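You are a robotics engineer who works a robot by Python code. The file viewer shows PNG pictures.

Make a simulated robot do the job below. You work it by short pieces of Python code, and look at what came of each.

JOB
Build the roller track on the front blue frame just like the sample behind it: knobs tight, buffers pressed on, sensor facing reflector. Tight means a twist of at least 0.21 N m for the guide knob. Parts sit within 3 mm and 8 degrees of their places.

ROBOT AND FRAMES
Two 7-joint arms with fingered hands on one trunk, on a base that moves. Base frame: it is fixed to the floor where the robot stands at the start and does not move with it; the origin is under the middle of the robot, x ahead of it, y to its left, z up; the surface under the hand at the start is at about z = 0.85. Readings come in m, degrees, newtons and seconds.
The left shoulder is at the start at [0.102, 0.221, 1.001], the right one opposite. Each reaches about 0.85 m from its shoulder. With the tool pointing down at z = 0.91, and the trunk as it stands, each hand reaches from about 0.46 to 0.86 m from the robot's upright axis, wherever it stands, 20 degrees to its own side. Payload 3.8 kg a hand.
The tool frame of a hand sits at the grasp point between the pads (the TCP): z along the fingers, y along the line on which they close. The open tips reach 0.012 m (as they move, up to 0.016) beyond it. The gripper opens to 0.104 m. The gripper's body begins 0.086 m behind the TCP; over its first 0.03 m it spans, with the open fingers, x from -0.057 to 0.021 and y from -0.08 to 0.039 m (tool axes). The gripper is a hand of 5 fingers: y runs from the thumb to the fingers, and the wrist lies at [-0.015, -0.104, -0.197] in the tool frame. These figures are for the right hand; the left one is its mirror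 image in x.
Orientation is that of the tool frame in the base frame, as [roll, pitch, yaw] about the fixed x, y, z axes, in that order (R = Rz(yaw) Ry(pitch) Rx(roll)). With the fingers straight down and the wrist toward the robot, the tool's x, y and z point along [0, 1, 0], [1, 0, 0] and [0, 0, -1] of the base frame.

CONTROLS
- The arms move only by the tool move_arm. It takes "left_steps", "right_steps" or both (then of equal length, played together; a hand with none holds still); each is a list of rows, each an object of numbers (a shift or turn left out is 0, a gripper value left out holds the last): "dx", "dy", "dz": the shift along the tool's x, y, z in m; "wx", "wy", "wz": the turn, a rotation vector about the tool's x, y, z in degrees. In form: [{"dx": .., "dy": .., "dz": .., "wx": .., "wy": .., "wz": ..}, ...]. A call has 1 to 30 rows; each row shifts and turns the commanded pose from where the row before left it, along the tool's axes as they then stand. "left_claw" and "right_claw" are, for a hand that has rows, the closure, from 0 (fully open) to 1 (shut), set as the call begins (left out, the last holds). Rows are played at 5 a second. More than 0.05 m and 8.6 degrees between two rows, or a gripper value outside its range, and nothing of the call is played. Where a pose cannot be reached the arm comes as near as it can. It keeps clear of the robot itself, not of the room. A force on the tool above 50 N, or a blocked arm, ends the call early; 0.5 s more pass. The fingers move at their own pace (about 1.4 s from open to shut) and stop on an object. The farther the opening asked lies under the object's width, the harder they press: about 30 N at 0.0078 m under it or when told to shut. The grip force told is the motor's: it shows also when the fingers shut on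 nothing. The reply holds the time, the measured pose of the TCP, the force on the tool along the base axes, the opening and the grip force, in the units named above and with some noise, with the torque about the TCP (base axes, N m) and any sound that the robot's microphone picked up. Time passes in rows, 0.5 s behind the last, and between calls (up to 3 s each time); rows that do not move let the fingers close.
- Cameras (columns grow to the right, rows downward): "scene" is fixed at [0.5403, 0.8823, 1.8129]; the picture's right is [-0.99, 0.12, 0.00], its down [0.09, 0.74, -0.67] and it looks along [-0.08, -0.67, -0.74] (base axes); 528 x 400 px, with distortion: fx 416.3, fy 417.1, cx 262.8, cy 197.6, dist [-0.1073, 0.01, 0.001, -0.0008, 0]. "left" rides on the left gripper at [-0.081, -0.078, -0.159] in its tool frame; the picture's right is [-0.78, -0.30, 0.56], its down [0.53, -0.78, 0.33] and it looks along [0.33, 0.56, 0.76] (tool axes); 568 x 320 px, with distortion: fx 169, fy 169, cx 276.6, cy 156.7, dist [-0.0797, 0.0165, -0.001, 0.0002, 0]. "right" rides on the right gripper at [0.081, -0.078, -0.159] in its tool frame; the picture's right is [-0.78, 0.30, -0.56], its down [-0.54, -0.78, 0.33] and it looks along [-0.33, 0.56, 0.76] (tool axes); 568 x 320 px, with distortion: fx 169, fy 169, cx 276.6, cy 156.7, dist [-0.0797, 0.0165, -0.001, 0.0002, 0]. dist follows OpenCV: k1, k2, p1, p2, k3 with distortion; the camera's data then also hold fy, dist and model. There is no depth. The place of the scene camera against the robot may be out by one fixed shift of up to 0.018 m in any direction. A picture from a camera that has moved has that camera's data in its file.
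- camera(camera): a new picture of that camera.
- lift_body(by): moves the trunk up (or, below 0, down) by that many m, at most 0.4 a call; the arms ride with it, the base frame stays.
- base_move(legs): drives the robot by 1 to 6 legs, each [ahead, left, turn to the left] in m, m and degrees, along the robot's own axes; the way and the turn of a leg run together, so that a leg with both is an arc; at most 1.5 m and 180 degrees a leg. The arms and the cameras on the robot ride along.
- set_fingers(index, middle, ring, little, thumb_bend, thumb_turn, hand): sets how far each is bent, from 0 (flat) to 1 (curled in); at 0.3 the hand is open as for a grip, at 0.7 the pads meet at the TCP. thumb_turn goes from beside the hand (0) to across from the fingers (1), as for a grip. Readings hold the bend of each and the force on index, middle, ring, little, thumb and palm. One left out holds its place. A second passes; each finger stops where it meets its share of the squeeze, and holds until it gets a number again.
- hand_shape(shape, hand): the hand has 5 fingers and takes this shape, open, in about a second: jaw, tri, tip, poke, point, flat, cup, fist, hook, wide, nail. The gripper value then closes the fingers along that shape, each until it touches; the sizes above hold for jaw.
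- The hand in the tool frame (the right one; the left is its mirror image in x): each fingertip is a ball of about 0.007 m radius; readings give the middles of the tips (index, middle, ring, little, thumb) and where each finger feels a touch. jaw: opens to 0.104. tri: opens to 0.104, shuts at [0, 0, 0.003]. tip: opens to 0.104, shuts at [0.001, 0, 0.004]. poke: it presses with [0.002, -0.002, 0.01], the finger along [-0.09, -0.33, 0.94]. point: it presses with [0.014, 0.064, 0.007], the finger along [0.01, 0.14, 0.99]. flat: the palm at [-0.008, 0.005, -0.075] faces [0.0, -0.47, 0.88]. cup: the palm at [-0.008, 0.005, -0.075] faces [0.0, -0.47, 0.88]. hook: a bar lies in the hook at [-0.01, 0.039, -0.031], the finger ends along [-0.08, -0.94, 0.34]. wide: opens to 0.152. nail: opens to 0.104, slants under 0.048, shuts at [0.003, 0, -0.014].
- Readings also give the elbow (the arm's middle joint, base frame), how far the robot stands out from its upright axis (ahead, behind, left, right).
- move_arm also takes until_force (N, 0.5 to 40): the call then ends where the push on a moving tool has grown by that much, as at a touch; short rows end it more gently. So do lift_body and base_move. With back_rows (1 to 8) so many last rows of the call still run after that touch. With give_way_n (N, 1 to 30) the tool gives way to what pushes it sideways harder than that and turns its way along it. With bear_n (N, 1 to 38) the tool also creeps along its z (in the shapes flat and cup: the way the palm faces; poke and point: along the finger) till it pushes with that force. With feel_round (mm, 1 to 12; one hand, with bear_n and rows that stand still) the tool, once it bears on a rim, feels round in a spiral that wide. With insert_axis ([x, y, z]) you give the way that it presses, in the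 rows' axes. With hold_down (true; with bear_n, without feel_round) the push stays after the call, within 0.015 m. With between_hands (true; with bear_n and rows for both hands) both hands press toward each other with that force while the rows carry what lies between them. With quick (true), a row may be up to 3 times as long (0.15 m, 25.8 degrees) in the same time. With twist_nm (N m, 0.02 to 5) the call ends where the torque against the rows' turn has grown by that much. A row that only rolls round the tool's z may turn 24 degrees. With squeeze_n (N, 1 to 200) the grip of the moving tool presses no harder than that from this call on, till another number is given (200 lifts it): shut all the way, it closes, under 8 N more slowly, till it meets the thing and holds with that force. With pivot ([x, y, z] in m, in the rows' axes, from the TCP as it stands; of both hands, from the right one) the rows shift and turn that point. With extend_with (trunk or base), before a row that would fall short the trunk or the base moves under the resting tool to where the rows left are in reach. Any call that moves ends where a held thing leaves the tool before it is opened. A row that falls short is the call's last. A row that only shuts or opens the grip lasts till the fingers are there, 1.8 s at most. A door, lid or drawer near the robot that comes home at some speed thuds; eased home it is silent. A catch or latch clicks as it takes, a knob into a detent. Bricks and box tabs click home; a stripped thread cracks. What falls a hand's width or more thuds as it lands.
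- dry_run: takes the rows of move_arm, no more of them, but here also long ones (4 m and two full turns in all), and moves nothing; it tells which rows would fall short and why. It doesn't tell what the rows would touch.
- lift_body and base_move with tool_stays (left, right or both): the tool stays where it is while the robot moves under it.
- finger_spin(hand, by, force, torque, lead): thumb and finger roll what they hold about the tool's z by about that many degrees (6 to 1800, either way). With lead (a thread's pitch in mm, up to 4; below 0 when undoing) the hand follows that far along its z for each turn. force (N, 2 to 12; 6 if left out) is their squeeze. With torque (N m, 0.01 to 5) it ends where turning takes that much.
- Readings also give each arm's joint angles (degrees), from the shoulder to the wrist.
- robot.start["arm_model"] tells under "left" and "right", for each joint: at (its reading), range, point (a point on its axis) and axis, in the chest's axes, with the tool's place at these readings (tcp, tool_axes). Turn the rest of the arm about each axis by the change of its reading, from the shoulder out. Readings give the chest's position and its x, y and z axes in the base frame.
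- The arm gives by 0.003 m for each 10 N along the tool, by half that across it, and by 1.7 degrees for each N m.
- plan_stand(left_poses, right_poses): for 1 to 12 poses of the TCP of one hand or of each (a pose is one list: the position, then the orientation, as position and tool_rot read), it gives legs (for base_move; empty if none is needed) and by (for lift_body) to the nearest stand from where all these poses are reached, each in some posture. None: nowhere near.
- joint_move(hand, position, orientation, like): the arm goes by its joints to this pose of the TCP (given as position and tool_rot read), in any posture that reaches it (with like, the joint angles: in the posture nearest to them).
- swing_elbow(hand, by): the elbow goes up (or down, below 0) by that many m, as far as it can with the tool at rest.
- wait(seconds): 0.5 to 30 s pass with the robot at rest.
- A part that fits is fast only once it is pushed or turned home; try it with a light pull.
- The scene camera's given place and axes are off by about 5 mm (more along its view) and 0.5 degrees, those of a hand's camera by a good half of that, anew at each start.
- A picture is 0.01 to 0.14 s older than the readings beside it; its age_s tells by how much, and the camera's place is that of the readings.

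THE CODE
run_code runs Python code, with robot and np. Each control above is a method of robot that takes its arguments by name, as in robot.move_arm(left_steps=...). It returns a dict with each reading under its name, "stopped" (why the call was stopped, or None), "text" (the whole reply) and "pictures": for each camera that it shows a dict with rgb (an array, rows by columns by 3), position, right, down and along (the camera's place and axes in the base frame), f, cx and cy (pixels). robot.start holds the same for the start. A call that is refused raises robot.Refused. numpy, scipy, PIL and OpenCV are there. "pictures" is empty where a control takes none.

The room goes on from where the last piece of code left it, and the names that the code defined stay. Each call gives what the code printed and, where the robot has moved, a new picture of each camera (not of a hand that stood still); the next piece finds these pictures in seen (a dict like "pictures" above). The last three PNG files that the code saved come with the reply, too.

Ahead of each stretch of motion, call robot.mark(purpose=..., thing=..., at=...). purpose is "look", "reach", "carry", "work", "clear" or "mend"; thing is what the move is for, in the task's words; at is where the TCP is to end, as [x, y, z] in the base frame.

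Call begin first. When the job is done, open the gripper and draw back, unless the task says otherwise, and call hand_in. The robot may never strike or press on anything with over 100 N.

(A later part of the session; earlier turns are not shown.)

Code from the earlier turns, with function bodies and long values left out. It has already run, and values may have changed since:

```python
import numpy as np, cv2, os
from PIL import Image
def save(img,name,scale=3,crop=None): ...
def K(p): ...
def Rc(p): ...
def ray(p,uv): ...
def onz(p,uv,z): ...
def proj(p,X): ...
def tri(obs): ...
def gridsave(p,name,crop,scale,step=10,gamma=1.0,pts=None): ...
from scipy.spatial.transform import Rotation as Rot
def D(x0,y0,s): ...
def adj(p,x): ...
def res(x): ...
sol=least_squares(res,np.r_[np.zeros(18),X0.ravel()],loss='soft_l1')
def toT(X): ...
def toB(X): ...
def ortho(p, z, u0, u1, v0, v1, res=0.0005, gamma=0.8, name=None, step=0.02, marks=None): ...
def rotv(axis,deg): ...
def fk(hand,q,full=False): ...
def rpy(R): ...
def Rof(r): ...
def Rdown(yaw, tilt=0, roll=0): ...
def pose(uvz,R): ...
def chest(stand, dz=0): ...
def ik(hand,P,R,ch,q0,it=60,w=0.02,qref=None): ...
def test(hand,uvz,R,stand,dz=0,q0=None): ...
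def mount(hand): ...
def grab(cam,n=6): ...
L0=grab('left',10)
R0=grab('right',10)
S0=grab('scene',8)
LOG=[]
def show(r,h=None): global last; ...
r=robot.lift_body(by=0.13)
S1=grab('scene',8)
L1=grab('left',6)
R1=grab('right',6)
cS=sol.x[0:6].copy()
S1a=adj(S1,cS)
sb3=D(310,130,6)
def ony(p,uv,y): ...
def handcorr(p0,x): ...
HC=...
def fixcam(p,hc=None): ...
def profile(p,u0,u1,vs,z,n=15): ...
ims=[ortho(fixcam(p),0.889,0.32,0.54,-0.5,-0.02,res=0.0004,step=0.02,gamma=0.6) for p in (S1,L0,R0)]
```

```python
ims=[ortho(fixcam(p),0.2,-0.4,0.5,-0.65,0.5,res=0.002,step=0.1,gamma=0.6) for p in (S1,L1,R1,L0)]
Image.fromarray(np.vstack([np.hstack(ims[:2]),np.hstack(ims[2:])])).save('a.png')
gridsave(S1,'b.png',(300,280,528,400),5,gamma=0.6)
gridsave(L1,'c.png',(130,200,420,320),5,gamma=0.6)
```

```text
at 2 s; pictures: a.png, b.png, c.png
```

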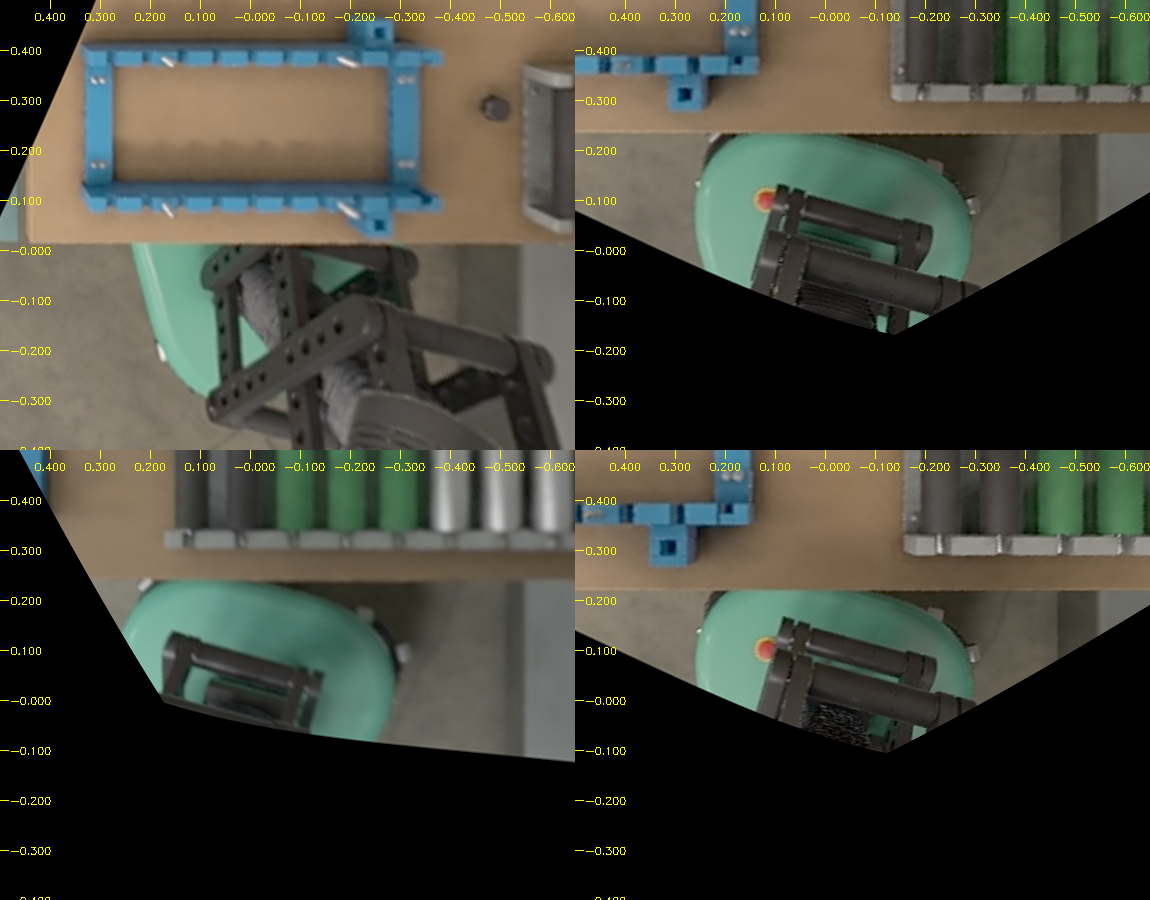

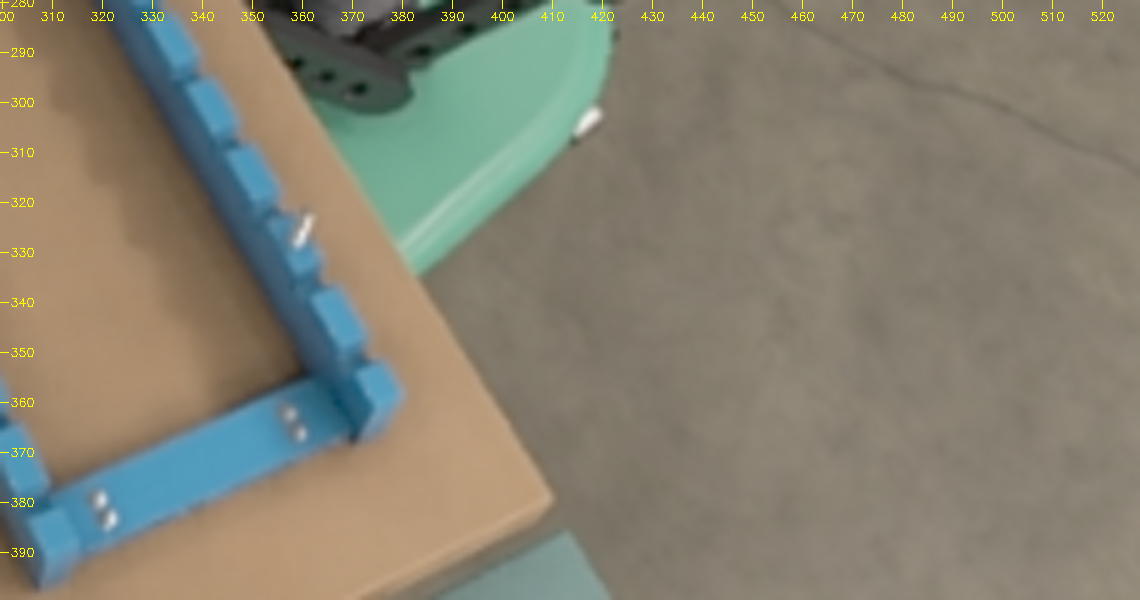

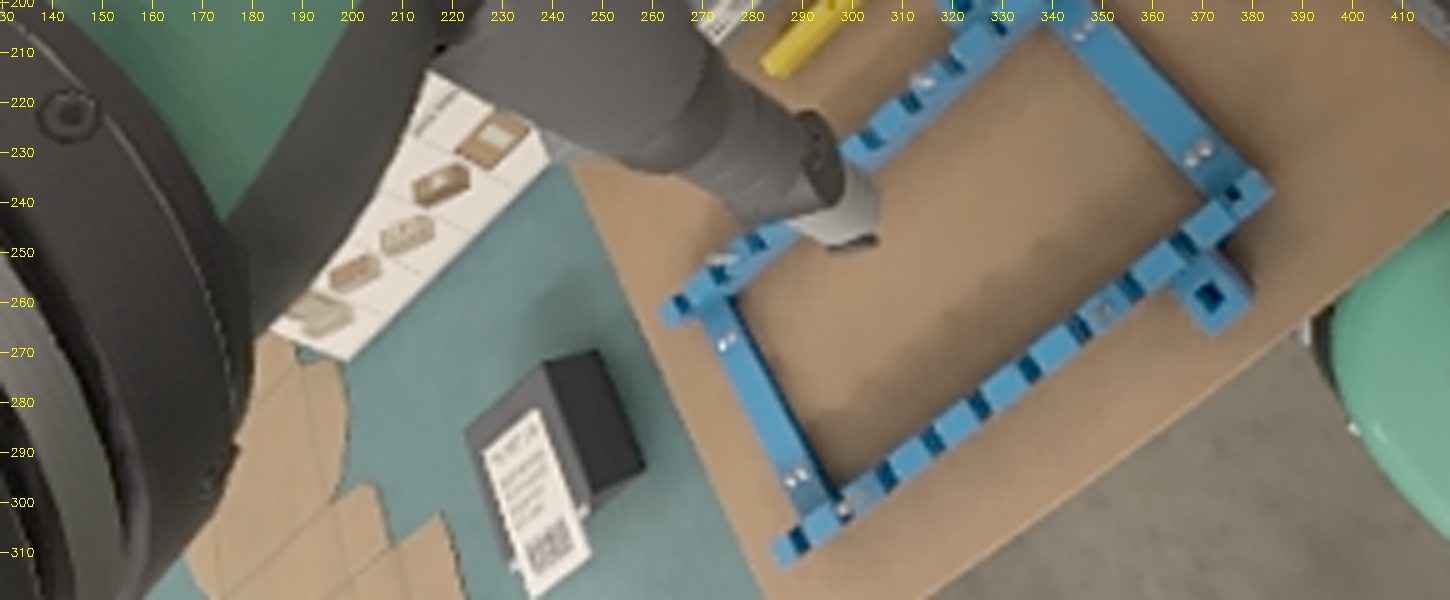

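```python
for stand in((0.048,-0.013,-15.3),(0.05,-0.025,-15.3),(0.05,-0.06,-8),(0.06,-0.09,0)):
    print('stand',stand)
    for uvz,R in (([0.459,0.463,0.897],Rdown(-90)),([0.459,0.423,0.897],Rdown(-90,38)),([0.4335,-0.451,0.897],Rdown(-90,-10)),([0.4335,-0.451,0.897],Rdown(-90,-20)),([0.4335,-0.451,0.96],Rdown(-90,-10)),([0.4335,-0.403,0.897],Rdown(-90,-5))):
        print(test('left',uvz,R,stand,0))
```

```text
stand (0.048, -0.013, -15.3)
left [0.459 0.463 0.897] e=0.000 0.0 q=[  99.  110. -100.   85.  127.  -89. -103.] elbow=[0.16 0.48 1.15]
left [0.459 0.423 0.897] e=0.000 0.0 q=[ 80. 110. -82. 117.  90. -79. -67.] elbow=[0.17 0.48 1.18]
left [ 0.434 -0.451  0.897] e=0.000 0.0 q=[ 82. -18. -82.  49.  79. -44. -12.] elbow=[0.37 0.01 1.08]
left [ 0.434 -0.451  0.897] e=0.000 0.0 q=[ 80. -11. -85.  59.  79. -31. -10.] elbow=[0.39 0.04 1.07]
left [ 0.434 -0.451  0.96 ] e=0.000 0.0 q=[ 88. -18. -79.  52.  81. -49.  -9.] elbow=[0.38 0.01 1.11]
left [ 0.434 -0.403  0.897] e=0.000 0.0 q=[ 83.  -9. -83.  63.  76. -50.  -5.] elbow=[0.4  0.04 1.08]
stand (0.05, -0.025, -15.3)
left [0.459 0.463 0.897] e=0.000 0.0 q=[ 100.  110. -101.   82.  127.  -90. -105.] elbow=[0.16 0.47 1.14]
left [0.459 0.423 0.897] e=0.000 0.0 q=[ 80. 111. -83. 116.  91. -79. -69.] elbow=[0.16 0.47 1.18]
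left [ 0.434 -0.451  0.897] e=0.000 0.0 q=[ 82. -15. -83.  55.  77. -44.  -9.] elbow=[0.39 0.01 1.08]
left [ 0.434 -0.451  0.897] e=0.000 0.0 q=[ 80.  -8. -87.  64.  77. -31.  -6.] elbow=[0.4  0.04 1.07]
left [ 0.434 -0.451  0.96 ] e=0.000 0.0 q=[ 88. -14. -79.  58.  79. -49.  -6.] elbow=[0.39 0.01 1.11]
left [ 0.434 -0.403  0.897] e=0.000 0.0 q=[ 83.  -6. -83.  68.  75. -50.  -3.] elbow=[0.41 0.05 1.08]
stand (0.05, -0.06, -8)
left [0.459 0.463 0.897] e=0.000 0.0 q=[  88.   95.  -92.   71.  130.  -92. -110.] elbow=[0.17 0.44 1.15]
left [0.459 0.423 0.897] e=0.000 0.0 q=[ 79.  99. -79. 108.  90. -82. -74.] elbow=[0.15 0.45 1.16]
left [ 0.434 -0.451  0.897] e=0.000 0.0 q=[ 81. -17. -84.  58.  80. -44. -12.] elbow=[0.37 0.01 1.08]
left [ 0.434 -0.451  0.897] e=0.000 0.0 q=[ 80. -10. -87.  66.  81. -32. -12.] elbow=[0.38 0.04 1.07]
left [ 0.434 -0.451  0.96 ] e=0.000 0.0 q=[ 88. -17. -80.  60.  82. -49.  -9.] elbow=[0.38 0.01 1.11]
left [ 0.434 -0.403  0.897] e=0.000 0.0 q=[ 82.  -9. -84.  69.  77. -51.  -7.] elbow=[0.39 0.04 1.08]
stand (0.06, -0.09, 0)
left [0.459 0.463 0.897] e=0.000 0.0 q=[  79.   81.  -78.   59.  125.  -97. -112.] elbow=[0.18 0.42 1.13]
left [0.459 0.423 0.897] e=0.000 0.0 q=[ 80.  88. -77. 100.  87. -85. -78.] elbow=[0.15 0.42 1.15]
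left [ 0.434 -0.451  0.897] e=0.000 0.0 q=[ 81. -21. -85.  60.  81. -45. -15.] elbow=[0.36 0.   1.08]
left [ 0.434 -0.451  0.897] e=0.000 0.0 q=[ 79. -14. -88.  67.  85. -33. -16.] elbow=[0.37 0.03 1.06]
left [ 0.434 -0.451  0.96 ] e=0.000 0.0 q=[ 87. -20. -81.  62.  84. -50. -12.] elbow=[0.37 0.   1.11]
left [ 0.434 -0.403  0.897] e=0.000 0.0 q=[ 82. -13. -85.  71.  79. -51. -10.] elbow=[0.38 0.04 1.08]
at 2 s; pictures: none, as the robot has not moved
```

```python
r=robot.base_move(legs=[[0.05,0,0]]); show(r); print(r['robot x, y, heading'],r['stands out'],r['chest position'])
S2=grab('scene',6); L2=grab('left',6); R2=grab('right',6)
gridsave(L2,'a.png',(190,130,330,270),8,gamma=0.6,pts=proj(fixcam(L2),toB([[u,0.143+0.04*k,0.985] for k in range(9) for u in (0.75,0.82)])))
```

```text
t 3.9 stopped: None
left uvz [0.5208 0.0855 1.3232] F [ 1.3 -0.5 -0.3] T [ 0.01 -0.    0.01] w 0.1042 gf 0.1 ff [0.1, 0.0, 0.0, 0.0, 0.0, 0.0] q [128.0, 49.2, -60.1, 95.7, 88.0, -115.3, 45.0] elb [0.376 0.335 1.274]
right uvz [ 0.4749 -0.3429  1.3318] F [ 0.4  0.3 -0.7] T [ 0.02 -0.04  0.  ] w 0.1036 gf 0.1 ff [0.0, 0.1, 0.0, 0.0, 0.0, 0.1] q [127.3, 39.5, -63.3, 80.6, -99.8, 110.5, -142.1] elb [ 0.19  -0.454  1.284]
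[0.0498, 0.0013, -0.0] [0.575, 0.353, 0.503, 0.464] [0.0589, 0.0, 1.1566]
at 4 s; pictures: scene, right, left, a.png
```

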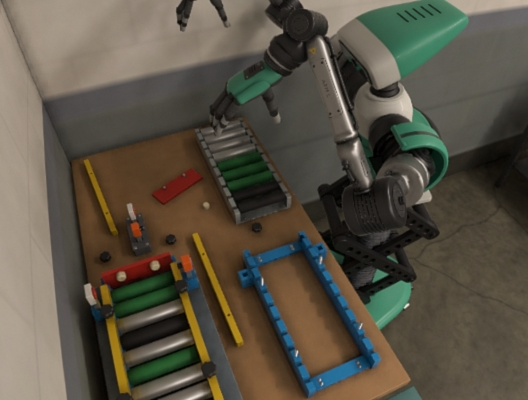

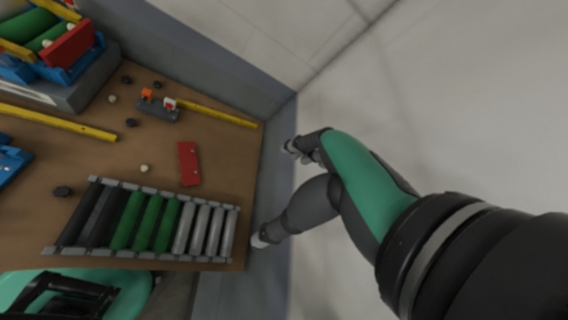

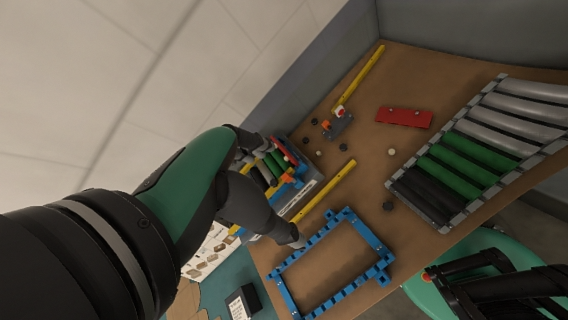

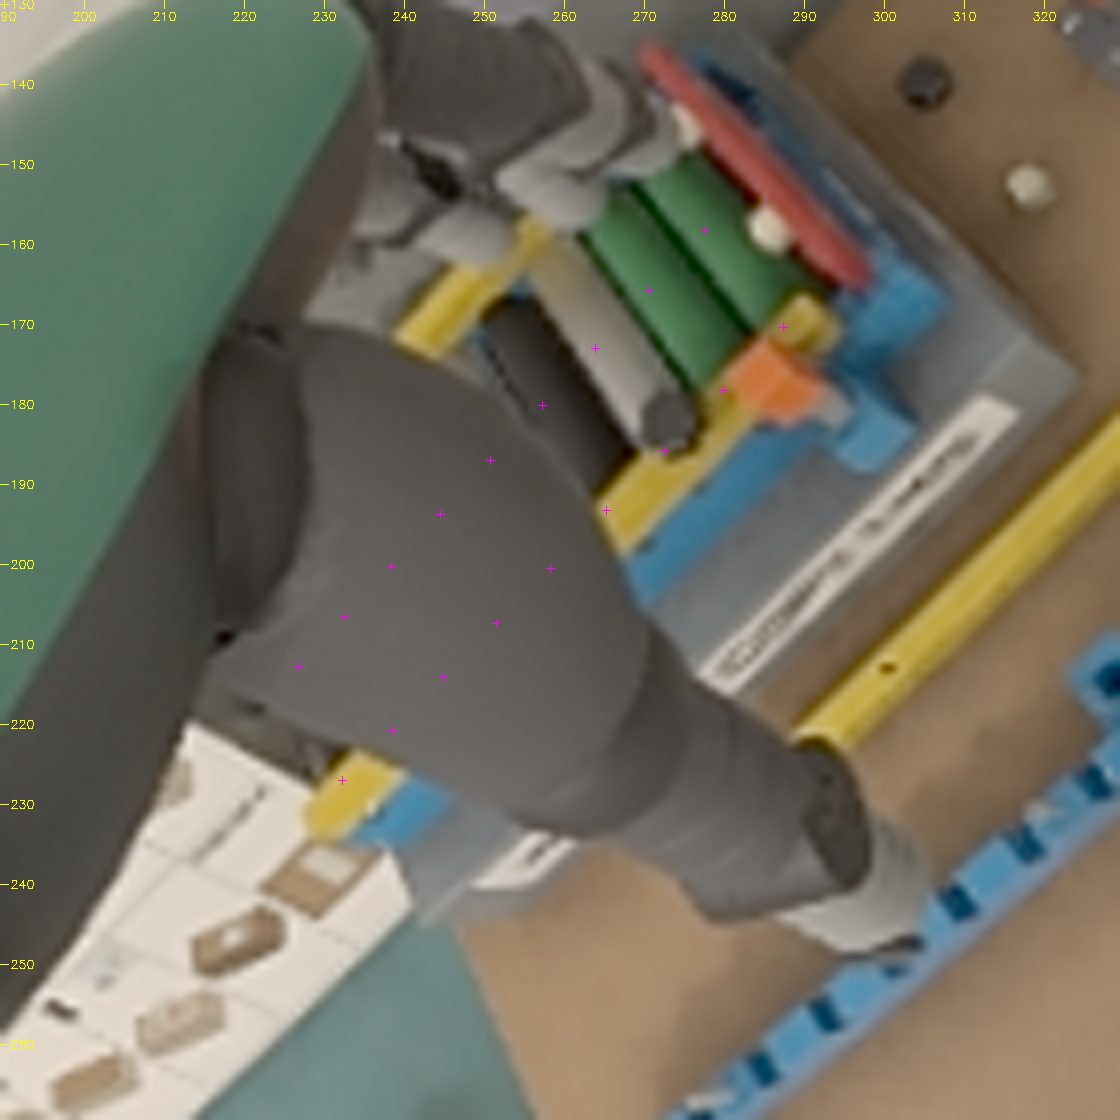

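```python
from scipy.spatial.transform import Slerp
CMD={}; EST={}
def meanR(Rs):
    u,s,vt=np.linalg.svd(np.mean(Rs,0)); return u@vt
def setcmd(h,rs):
    CMD[h]=(np.mean([r[h+'_position'] for r in rs],0),meanR([Rof(r[h+'_tool_rot']) for r in rs]))
setcmd('left',[r]); setcmd('right',[r])
CMD['left']=((CMD['left'][0]+np.array([0.4292+0.0502,0.2221+0.001,1.323]))/2,CMD['left'][1])
def rows_of(h,poses,start=None):
    P,R=CMD[h] if start is None else start; out=[]
    for p,Rn in poses:
        d=R.T@(p-P); w=np.degrees(Rot.from_matrix(R.T@Rn).as_rotvec())
        out.append(dict(dx=float(d[0]),dy=float(d[1]),dz=float(d[2]),wx=float(w[0]),wy=float(w[1]),wz=float(w[2]))); P,R=p,Rn
    return out
def path(h,wps,vmax=0.04,wmax=7.0,blend=0.05,v0=0.3,v1=0.2,acc=0.3,n=None,start=None):
    # wps: (uvz,R or None) in table axes; rounded corners and eased speed
    P0,R0=CMD[h] if start is None else start; Ps=[P0];Rs=[R0]
    for p,R in wps: Ps.append(toB(p)); Rs.append(Rs[-1] if R is None else R)
    Ps=np.array(Ps); m=len(Ps)-1
    sl=Slerp(np.arange(m+1),Rot.from_matrix(np.array(Rs)))
    L=np.linalg.norm(np.diff(Ps,axis=0),axis=1)
    lin=lambda t:np.array([np.interp(t,np.arange(m+1),Ps[:,k]) for k in range(3)]).T
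    ts=np.linspace(0,m,400*m+1); X=lin(ts)
    for i in range(1,m):
        b=blend[i-1] if hasattr(blend,'__len__') else blend
        a0=min(b/max(L[i-1],1e-9),0.5); a1=min(b/max(L[i],1e-9),0.5)
        sel=(ts>i-a0)&(ts<i+a1); t=ts[sel]; s=np.where(t<i,(t-(i-a0))/a0*.5,.5+(t-i)/a1*.5)[:,None]
        X[sel]=(1-s)**2*lin([i-a0])+2*s*(1-s)*Ps[i]+s**2*lin([i+a1])
    RR=sl(ts); dw=np.degrees((RR[:-1].inv()*RR[1:]).magnitude())
    ds=np.maximum(np.linalg.norm(np.diff(X,axis=0),axis=1)/vmax,dw/wmax)+1e-9; S=np.r_[0,np.cumsum(ds)]
    def prof(k): 
        i=np.arange(k); return np.minimum(1,np.minimum(v0+acc*i,v1+acc*(k-1-i)))
    k=1
    while prof(k).sum()<S[-1]: k+=1
    if n: k=max(k,n)
    s=np.cumsum(prof(k)); s*=S[-1]/s[-1]; tt=np.clip(np.interp(s,S,ts),0,m)
    return [(np.array([np.interp(t,ts,X[:,j]) for j in range(3)]),sl([t]).as_matrix()[0]) for t in tt]
def err(h,r):
    P,R=CMD[h]; return toT(np.array(r[h+'_position'])-P)*1000, toT(np.degrees(Rot.from_matrix(Rof(r[h+'_tool_rot'])@R.T).as_rotvec()))
def play(h,poses,claw=None,quiet=False,**kw):
    assert len(poses)<=30,len(poses)
    a={h+'_steps':rows_of(h,poses)}
    if claw is not None: a[h+'_claw']=claw
    r=robot.move_arm(**a,**kw)
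    CMD[h]=poses[-1]
    e=err(h,r)
    if not quiet:
        show(r,h); print(' rows',len(poses),'err mm',e[0].round(1),'deg',e[1].round(2))
    extra=[l for l in r['text'].split('\n') if l.split(':')[0] not in robot.start]
    if extra: print(' |'.join(extra))
    if r['stopped'] or 'bear_n' in kw or 'give_way_n' in kw: setcmd(h,[r])
    return r
def dry(h,poses):
    r=robot.dry_run(**{h+'_steps':rows_of(h,poses)}); return r['text']
def tips(h,r=None):
    r=r or last; return toT(np.array(r[h+'_fingertips'])@CMD[h][1].T+CMD[h][0])
RACK=lambda k:-0.067-0.048*k
ps=path('left',[([0.4335,RACK(0),1.02],Rdown(-90,-10)),([0.4335,RACK(0),0.945],None)],blend=0.04)
print(len(ps),dry('left',ps))
r=play('left',ps,claw=0.65)
print(r['left_fingertips'],r['left_bend'])
```

```text
16 every row is in reach
left fingertips at the last pose, as now bent (base frame): [[0.445, -0.008, 0.953], [0.462, -0.005, 0.952], [0.478, -0.001, 0.956], [0.491, 0.009, 0.974], [0.421, 0.105, 0.933]]
t 7.5 stopped: None
left uvz [ 0.4342 -0.0674  0.9459] F [-0.3  0.3  0.7] T [ 0.02 -0.03  0.03] w 0.0356 gf 0.1 ff [0.0, 0.1, 0.0, 0.0, 0.0, 0.1] q [74.6, 63.5, -71.3, 130.2, 90.5, -48.4, -13.2] elb [0.365 0.39  1.098]
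 rows 16 err mm [ 0.7 -0.4  0.9] deg [-0.2  0.1  0.2]
left joints allow a turn about the tool's z of: [180.0, -150.0]
[[-0.0057, 0.0245, 0.0043], [0.0106, 0.0257, 0.0041], [0.0264, 0.0258, -0.0003], [0.0427, 0.0277, -0.0128], [0.0002, -0.0269, 0.0028]] [0.56, 0.56, 0.56, 0.56, 0.56, 1.0]
at 8 s; pictures: scene, left
```

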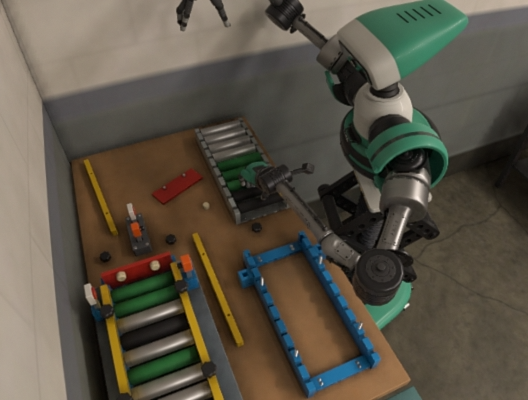

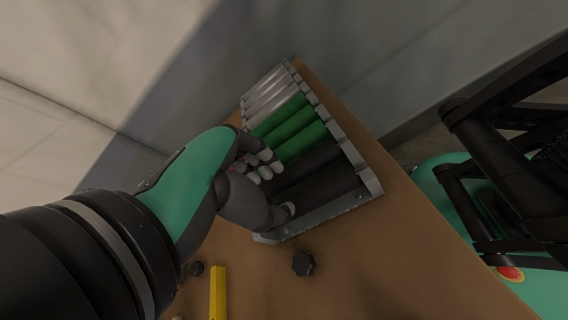

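```python
VIEWS=[]
def look(cam,n=5,tag=''):
    p=grab(cam,n); p['tag']=tag
    if cam!='scene': p['cmd']=CMD[cam]; p['read']=last
    VIEWS.append(p); return p
def overlay(p,name,crop,scale,lines=(),pts=(),gamma=0.6,step=10,circ=()):
    x0,y0,x1,y1=crop
    im=255*(np.clip(p['f32'][y0:y1,x0:x1],0,255)/255)**gamma
    im=np.ascontiguousarray(np.clip(cv2.resize(im,None,fx=scale,fy=scale,interpolation=cv2.INTER_CUBIC),0,255).astype(np.uint8))
    f=lambda uv:((uv-[x0,y0]+.5)*scale)
    for x in range((x0+step-1)//step*step,x1,step):
        X=int((x-x0+.5)*scale); cv2.line(im,(X,0),(X,8),(255,255,0),1); cv2.putText(im,str(x),(X-12,20),0,0.4,(255,255,0),1)
    for y in range((y0+step-1)//step*step,y1,step):
        Y=int((y-y0+.5)*scale); cv2.line(im,(0,Y),(8,Y),(255,255,0),1); cv2.putText(im,str(y),(10,Y+4),0,0.4,(255,255,0),1)
    for l in lines:
        l=np.array(l,float); X=np.vstack([np.linspace(a,b,8) for a,b in zip(l[:-1],l[1:])])
        cv2.polylines(im,[np.round(f(proj(p,toB(X)))*16).astype(np.int32)],False,(255,0,255),1,cv2.LINE_AA,4)
    for X in pts:
        u=f(proj(p,toB(X)))[0]; cv2.drawMarker(im,(int(u[0]),int(u[1])),(0,255,255),cv2.MARKER_CROSS,9,1)
    for X,rad in circ:
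        u=f(proj(p,toB(X)))[0]; d=(toB(X)-p['position'])@p['along']
        cv2.circle(im,(int(u[0]*16),int(u[1]*16)),int(rad/d*p['f']*scale*16),(0,255,255),1,cv2.LINE_AA,4)
    if name: Image.fromarray(im).save(name)
    return im
def rect(u0,u1,v0,v1,z): return [[u0,v0,z],[u1,v0,z],[u1,v1,z],[u0,v1,z],[u0,v0,z]]
def cyl_lines(p,c,axis,rad,half):
    c=np.array(c,float);a=np.array(axis,float); cam=toT(p['position']); d=cam-c; d-=a*(d@a); D_=np.linalg.norm(d); d/=D_; n=np.cross(a,d)
    out=[]
    for s in(1,-1):
        o=rad*(rad/D_*d+s*np.sqrt(1-(rad/D_)**2)*n); out.append([c+o-a*half,c+o+a*half])
    return out
def rack_lines(p,ks):
    L=[]
    for k in range(10):
        v0=min(RACK(k)+0.043,-0.045); v1=max(RACK(k)+0.005,-0.473)
        L+=[rect(0.3415,0.3575,v0,v1,0.897),rect(0.5095,0.5255,v0,v1,0.897)]
    for k in ks: L+=cyl_lines(p,[0.4335,RACK(k),0.89],[1,0,0],0.016,0.074)
    return L
p=look('left',6,'hoverK1'); q=fixcam(p)
overlay(q,'a.png',(220,50,400,260),6,lines=rack_lines(q,range(5)),circ=[(t,0.0075) for t in tips('left')],gamma=0.5)
overlay(q,'b.png',(220,120,340,250),9,gamma=0.45)
overlay(q,'c.png',(370,60,568,320),5,gamma=0.4)
```

```text
at 8 s; pictures: a.png, b.png, c.png
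```

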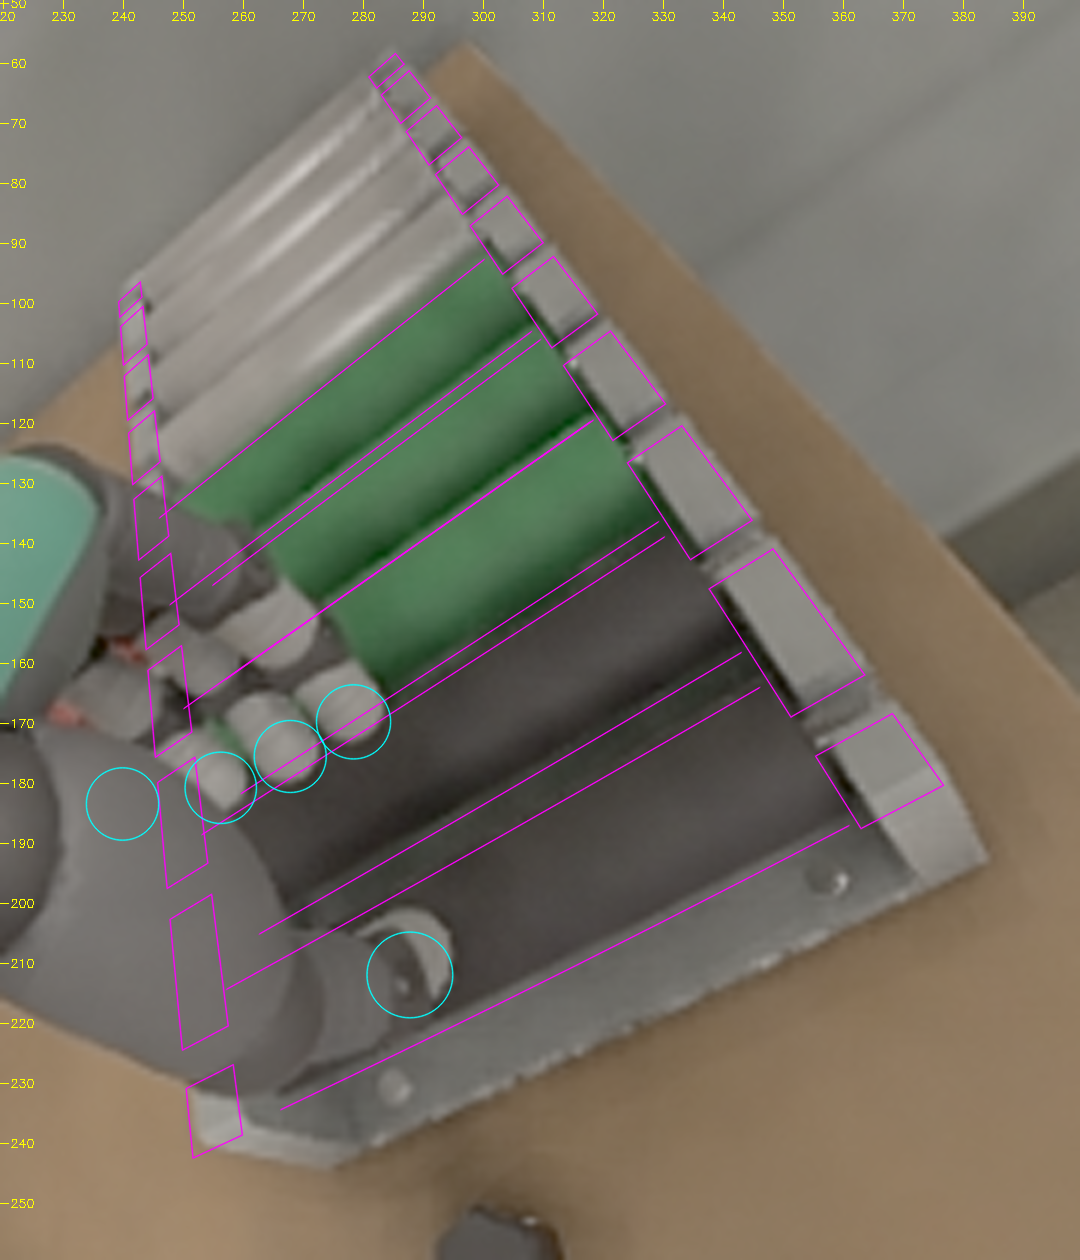

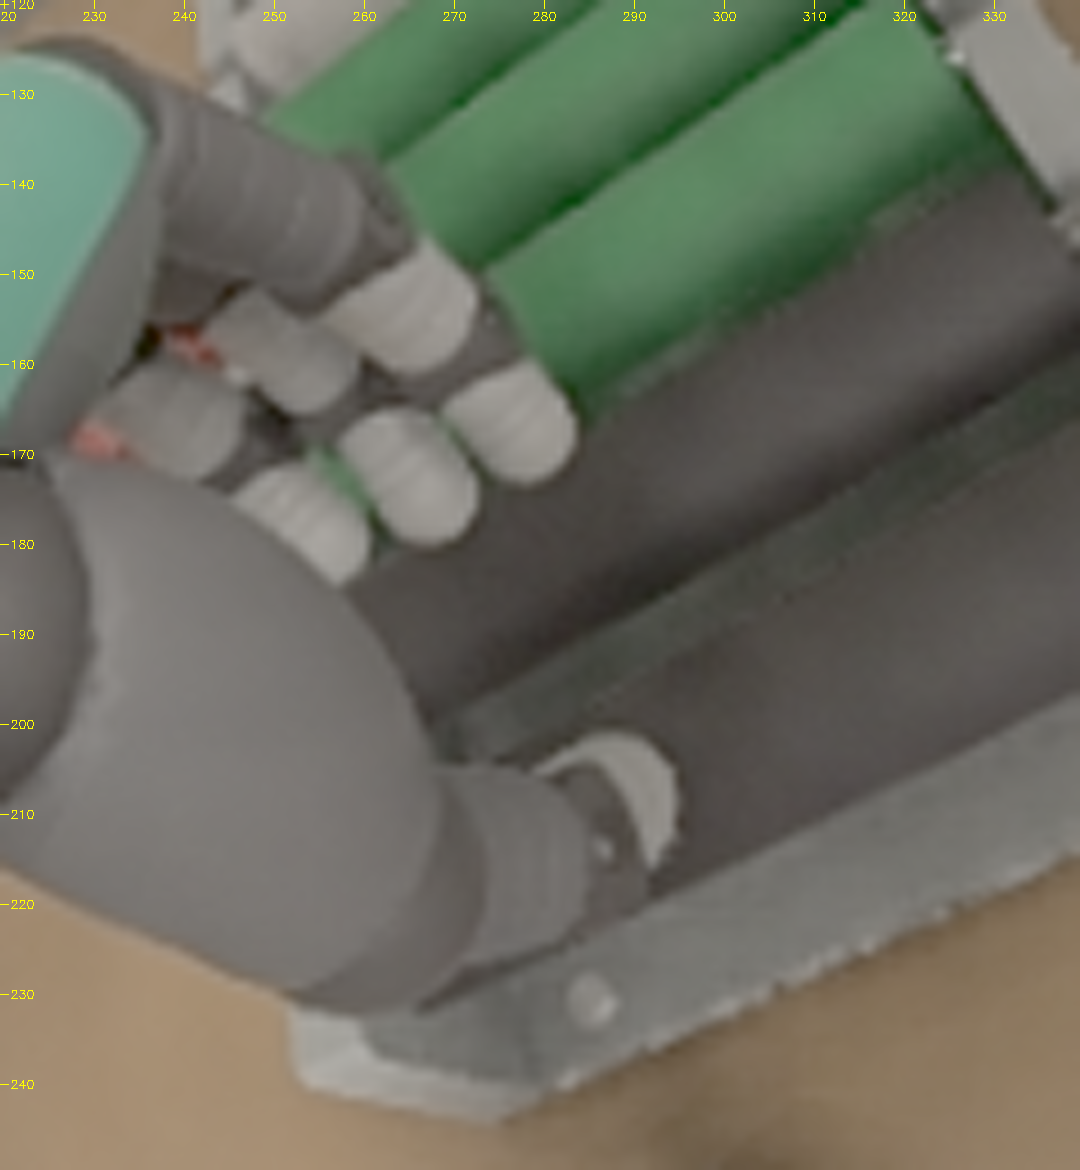

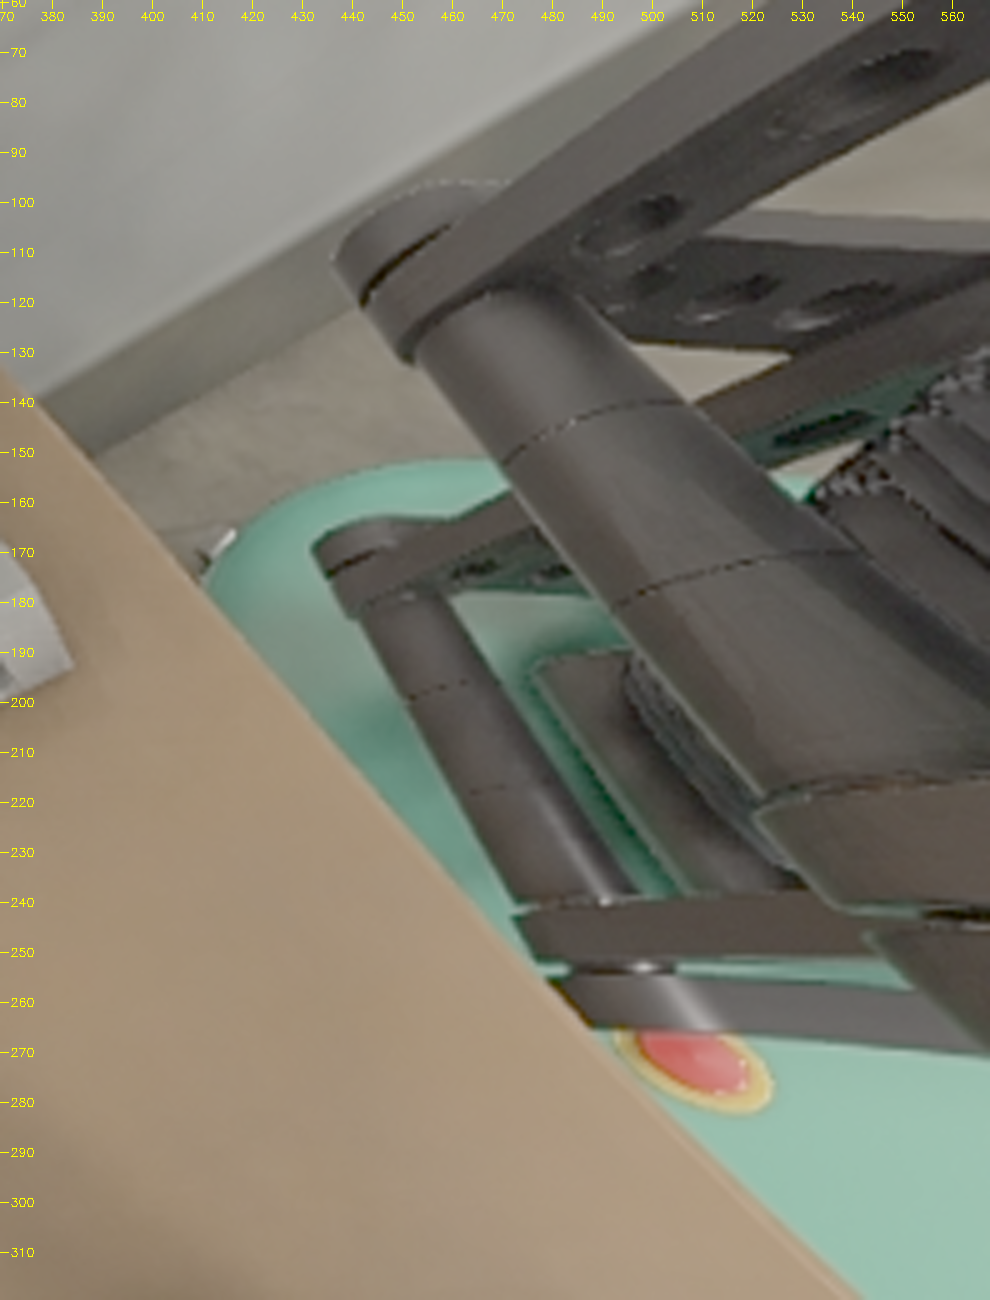

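```python
for p_,r_,h in ((L0,robot.start,'left'),(L1,LOG[0],'left'),(L2,LOG[1],'left'),(p,LOG[2],'left'),(R0,robot.start,'right'),(R1,LOG[0],'right'),(R2,LOG[1],'right')):
    Rt=Rof(r_[h+'_tool_rot']); print(h,p_['position'],r_[h+'_position'],Rt.T@(p_['position']-np.array(r_[h+'_position'])),(Rt.T@Rc(p_).T).ravel())
R3=grab('right',2); print(R3['position'],Rc(R3).ravel(),LOG[2]['right_position'],LOG[2]['right_tool_rot']); print(R2['position'],Rc(R2).ravel())
print([ (k,v['position']) for k,v in seen.items()])
print(LOG[2]['text'])
```

```text
left [0.3503 0.1406 1.3535] [0.429, 0.2217, 1.1935] [-0.0811 -0.0793 -0.1597] [-0.7769  0.5337  0.334  -0.2945 -0.7769  0.5564  0.5565  0.3339  0.7608]
left [0.3518 0.1392 1.4837] [0.4293, 0.2226, 1.3224] [-0.0833 -0.0788 -0.1608] [-0.775   0.537   0.3333 -0.2993 -0.7763  0.5548  0.5566  0.3302  0.7623]
left [0.401  0.1389 1.483 ] [0.4798, 0.2199, 1.3232] [-0.0809 -0.0795 -0.1595] [-0.7756  0.5366  0.3325 -0.2975 -0.7753  0.5571  0.5567  0.3331  0.761 ]
left [0.3298 0.1297 1.0889] [0.4366, 0.0496, 0.9459] [-0.0818 -0.0788 -0.1593] [-0.7754  0.5361  0.3339 -0.2981 -0.7767  0.5548  0.5567  0.3306  0.7621]
right [ 0.4219 -0.1217  1.3608] [0.5002, -0.2054, 1.2012] [ 0.0836 -0.0782 -0.1597] [-0.778  -0.532  -0.3341  0.2936 -0.7781  0.5554 -0.5554  0.334   0.7615]
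right [ 0.4241 -0.1238  1.4892] [0.5011, -0.206, 1.3289] [ 0.0821 -0.0771 -0.1603] [-0.7773 -0.5321 -0.3357  0.2938 -0.7788  0.5542 -0.5564  0.3322  0.7617]
right [ 0.4721 -0.1246  1.4904] [0.5485, -0.2054, 1.3318] [ 0.0805 -0.0761 -0.1589] [-0.7764 -0.5338 -0.335   0.2958 -0.778   0.5542 -0.5565  0.3312  0.762 ]
[ 0.473  -0.1252  1.4913] [ 0.2928 -0.7761  0.5585 -0.7781 -0.5329 -0.3326  0.5558 -0.3372 -0.7599] [0.5513, -0.2063, 1.3311] [-180.0, 0.1, 90.0]
[ 0.4721 -0.1246  1.4904] [ 0.2948 -0.7755  0.5583 -0.7775 -0.5344 -0.3317  0.5555 -0.3363 -0.7604]
[('scene', array([0.5403, 0.8823, 1.8129])), ('right', array([ 0.473 , -0.1252,  1.4913])), ('left', array([0.3298, 0.1297, 1.0889]))]
clock: 7.5
left_position: [0.4366, 0.0496, 0.9459]
left_tool_rot: [169.8, 0.1, 15.5]
left_force: [-0.4, 0.2, 0.7]
left_ft_torque: [0.03, -0.02, 0.03]
left_grip_width: 0.0356
left_grasp_force: 0.1
left_shape: jaw
left_bend: [0.56, 0.56, 0.56, 0.56, 0.56, 1.0]
left_finger forces: [0.0, 0.1, 0.0, 0.0, 0.0, 0.1]
left_fingertips: [[-0.0057, 0.0245, 0.0043], [0.0106, 0.0257, 0.0041], [0.0264, 0.0258, -0.0003], [0.0427, 0.0277, -0.0128], [0.0002, -0.0269, 0.0028]]
left_joint angles: [74.6, 63.5, -71.3, 130.2, 90.5, -48.4, -13.2]
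left_elbow: [0.2491, 0.472, 1.0984]
right_position: [0.5513, -0.2063, 1.3311]
right_tool_rot: [-180.0, 0.1, 90.0]
right_force: [0.8, 1.1, -0.7]
right_ft_torque: [0.0, 0.0, 0.0]
right_grip_width: 0.1036
right_grasp_force: 0.0
right_shape: jaw
right_bend: [0.3, 0.3, 0.3, 0.3, 0.3, 0.97]
right_finger forces: [0.0, 0.0, 0.0, 0.1, 0.0, 0.1]
right_fingertips: [[0.0066, 0.0587, 0.0026], [-0.0114, 0.0589, 0.0036], [-0.0281, 0.0587, 0.0004], [-0.0425, 0.0565, -0.0183], [-0.0003, -0.0589, 0.0017]]
right_joint angles: [127.5, 39.4, -63.3, 80.4, -99.8, 110.6, -142.2]
right_elbow: [0.3049, -0.386, 1.2847]
left joints allow a turn about the tool's z of: [180.0, -150.0]
trunk travel left (down, up): [-0.23, 0.226]
robot x, y, heading: [0.0497, 0.0013, -0.0]
stands out: [0.576, 0.353, 0.538, 0.464]
chest position: [0.0604, 0.0001, 1.1565]
chest axes: [[0.9907, -0.0018, -0.1361], [0.0018, 1.0, 0.0], [0.1361, -0.0002, 0.9907]]
at 8 s; pictures: none, as the robot has not moved
```

```python
GP=np.array([0,-0.001,0.0036])   # middle of the pinch in the tool frame
def tcp_for(c,R,gp=GP): return np.array(c,float)-toT(R@gp)
Rp=Rdown(-90,-10)
tgt=tcp_for([0.4335,RACK(0),0.891],Rp); print(tgt)
robot.mark(purpose='reach',thing='black roller',at=list(toB(tgt)))
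r=play('left',path('left',[(tgt+[0,0,0.025],Rp),(tgt,Rp)],vmax=0.012,blend=0.01,v0=0.6,v1=0.4),until_force=5)
print(tips('left'))
p=look('left',4,'atK1'); q=fixcam(p)
overlay(q,'a.png',(220,90,400,260),6,lines=cyl_lines(q,[0.4335,RACK(0),0.89],[1,0,0],0.016,0.074),circ=[(t,0.0075) for t in tips('left')],gamma=0.5)
```

```text
[ 0.4335 -0.0674  0.8947]
t 10.7 stopped: stopped in row 6 (left hand): the force on the tool changed by as much as was asked; the commanded pose now lies on the row's line, as far along as the tool got
left uvz [ 0.4348 -0.0673  0.8975] F [0.5 2.2 2.2] T [-0.11 -0.04  0.02] w 0.0354 gf 0.1 ff [0.0, 3.6, 0.0, 0.0, 0.0, 0.1] q [70.3, 63.2, -76.1, 128.3, 85.3, -42.4, -16.0] elb [0.358 0.39  1.086]
 rows 6 err mm [1.3 0.  2.8] deg [-0.7 -0.3  0.2]
left_touch: [-, [0.011, 0.0363, 0.0036], -, -, -] |left joints allow a turn about the tool's z of: [180.0, -150.0] |stopped in row 6 (left hand): the force on the tool changed by as much as was asked; the commanded pose now lies on the row's line, as far along as the tool got
[[ 0.4292 -0.0922  0.8978]
 [ 0.4457 -0.0917  0.8991]
 [ 0.4613 -0.0925  0.9027]
 [ 0.4775 -0.092   0.9154]
 [ 0.4345 -0.0413  0.8892]]
at 11 s; pictures: scene, left, a.png
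```

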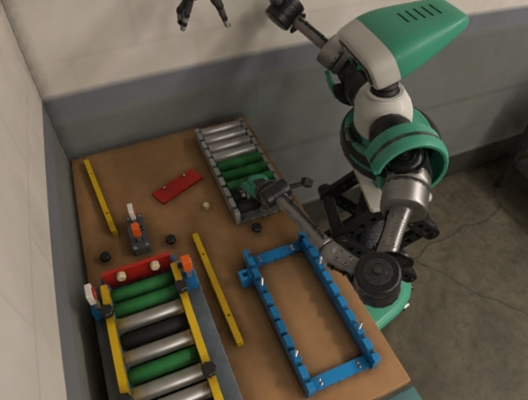

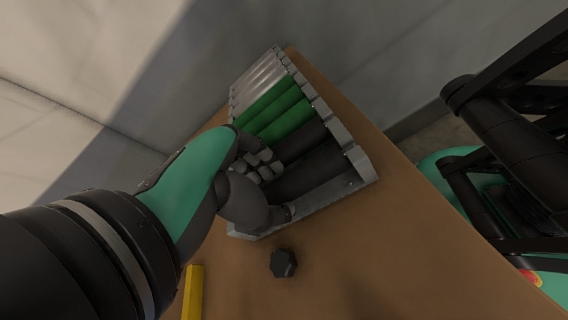

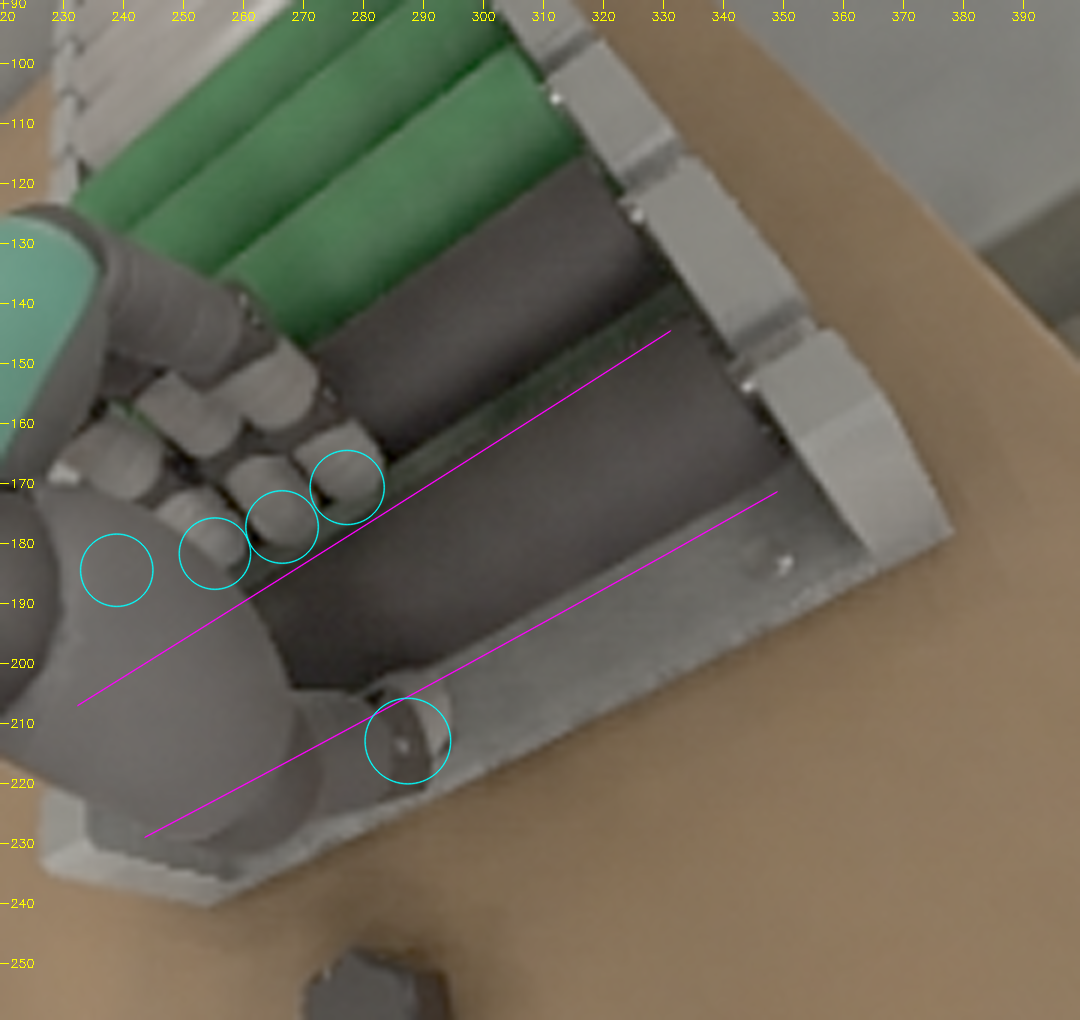

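```python
def hold(h,n=1,**kw): return play(h,[CMD[h]]*n,**kw)
CMD['left']=(CMD['left'][0],Rp)
r=hold('left',1,claw=1.0,squeeze_n=15)
print(tips('left'),r['left_fingertips'])
```

```text
t 12.0 stopped: None
left uvz [ 0.4343 -0.0682  0.8976] F [0.9 1.2 3.3] T [ 0.01 -0.05 -0.07] w 0.0247 gf 14.9 ff [7.7, 2.6, 3.5, 0.0, 14.4, 0.1] q [70.6, 62.8, -76.2, 128.1, 85.2, -43.2, -15.6] elb [0.361 0.386 1.084]
 rows 1 err mm [-0.6 -0.9  0.1] deg [ 0.  -0.2 -0. ]
left_mean force: [-0.11, 1.33, 2.63] |left_touch: [[-0.0058, 0.013, 0.0046], [0.0103, 0.0127, 0.0051], [0.0277, 0.0126, 0.0021], -, [0.0001, -0.0182, 0.0042]] |right_mean force: [0.12, -0.15, 0.11] |left joints allow a turn about the tool's z of: [180.0, -150.0]
[[ 0.4299 -0.0851  0.8965]
 [ 0.4461 -0.0861  0.8964]
 [ 0.4627 -0.0839  0.8996]
 [ 0.4779 -0.08    0.9123]
 [ 0.4351 -0.0458  0.8893]] [[-0.0049, 0.0173, 0.0041], [0.0113, 0.0183, 0.0043], [0.0279, 0.0167, 0.0008], [0.0431, 0.0151, -0.0124], [0.0003, -0.0226, 0.0043]]
at 12 s; pictures: scene, left
```

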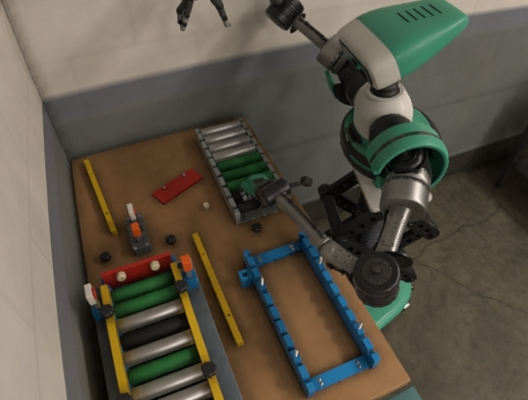

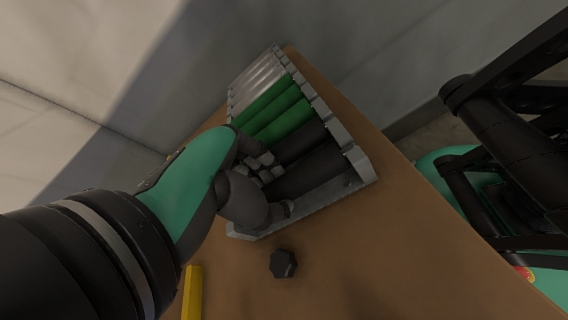

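```python
FU=0.459; NOTCH=lambda k:0.143+0.04*(k-1)
gp=np.array([-0.0008,-0.0024,0.0065]); Rq=Rdown(-90,36)
P=toT(CMD['left'][0])
end=tcp_for([FU,NOTCH(9),0.915],Rq,gp)
robot.mark(purpose='carry',thing='black roller',at=list(toB(tcp_for([FU,NOTCH(9),0.89],Rq,gp))))
ps=path('left',[(P+[0,0,0.012],Rp)],vmax=0.008,v0=0.5,v1=1.0)
ps+=path('left',[(P+[0,0,0.085],Rp),(end+[0,0,0.065],Rq),(end,Rq)],blend=0.045,start=ps[-1],v0=0.35,v1=0.15,acc=0.25)
print(len(ps),dry('left',ps))
r=play('left',ps)
def frame_lines(z=0.897,fu=None,dv=0):
    fu=FU if fu is None else fu; L=[]
    for k in range(10):
        v0=max(NOTCH(k)+0.005,0.1075)+dv; v1=min(NOTCH(k+1)-0.005,0.487)+dv
        L+=[rect(fu-0.091,fu-0.075,v0,v1,z),rect(fu+0.075,fu+0.091,v0,v1,z)]
    for u in(fu-0.083,fu+0.083):
        for v in(0.203,0.403): L.append([[u,v+dv,z],[u,v+dv,0.931]])
    return L
p=look('left',5,'hover9'); q=fixcam(p); c=toT(CMD['left'][0]+CMD['left'][1]@gp)
overlay(q,'a.png',(220,90,440,300),5,lines=frame_lines()+cyl_lines(q,c,[1,0,0],0.016,0.074),gamma=0.6)
overlay(q,'b.png',(220,90,440,300),5,gamma=0.6)
```

```text
22 every row is in reach
left fingertips at the last pose, as now bent (base frame): [[0.32, 0.549, 0.905], [0.336, 0.552, 0.905], [0.352, 0.555, 0.908], [0.369, 0.554, 0.919], [0.317, 0.581, 0.929]]
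t 17.7 stopped: None
left uvz [0.4606 0.4569 0.9175] F [ 0.8 -0.1 -1.7] T [-0.01  0.    0.03] w 0.0232 gf 15.2 ff [8.0, 3.4, 3.3, 0.0, 13.4, 0.0] q [73.1, 113.1, -74.7, 111.4, 97.2, -79.4, -75.8] elb [0.155 0.477 1.196]
 rows 22 err mm [ 0.8 -0.4 -1.3] deg [-0.1  0.1  0. ]
left_touch: [[-0.0073, 0.0138, 0.0044], [0.0104, 0.013, 0.0036], [0.0278, 0.0121, 0.001], -, [0.001, -0.0165, 0.0043]] |left joints allow a turn about the tool's z of: [60.0, -160.0]
at 18 s; pictures: scene, left, a.png, b.png
```

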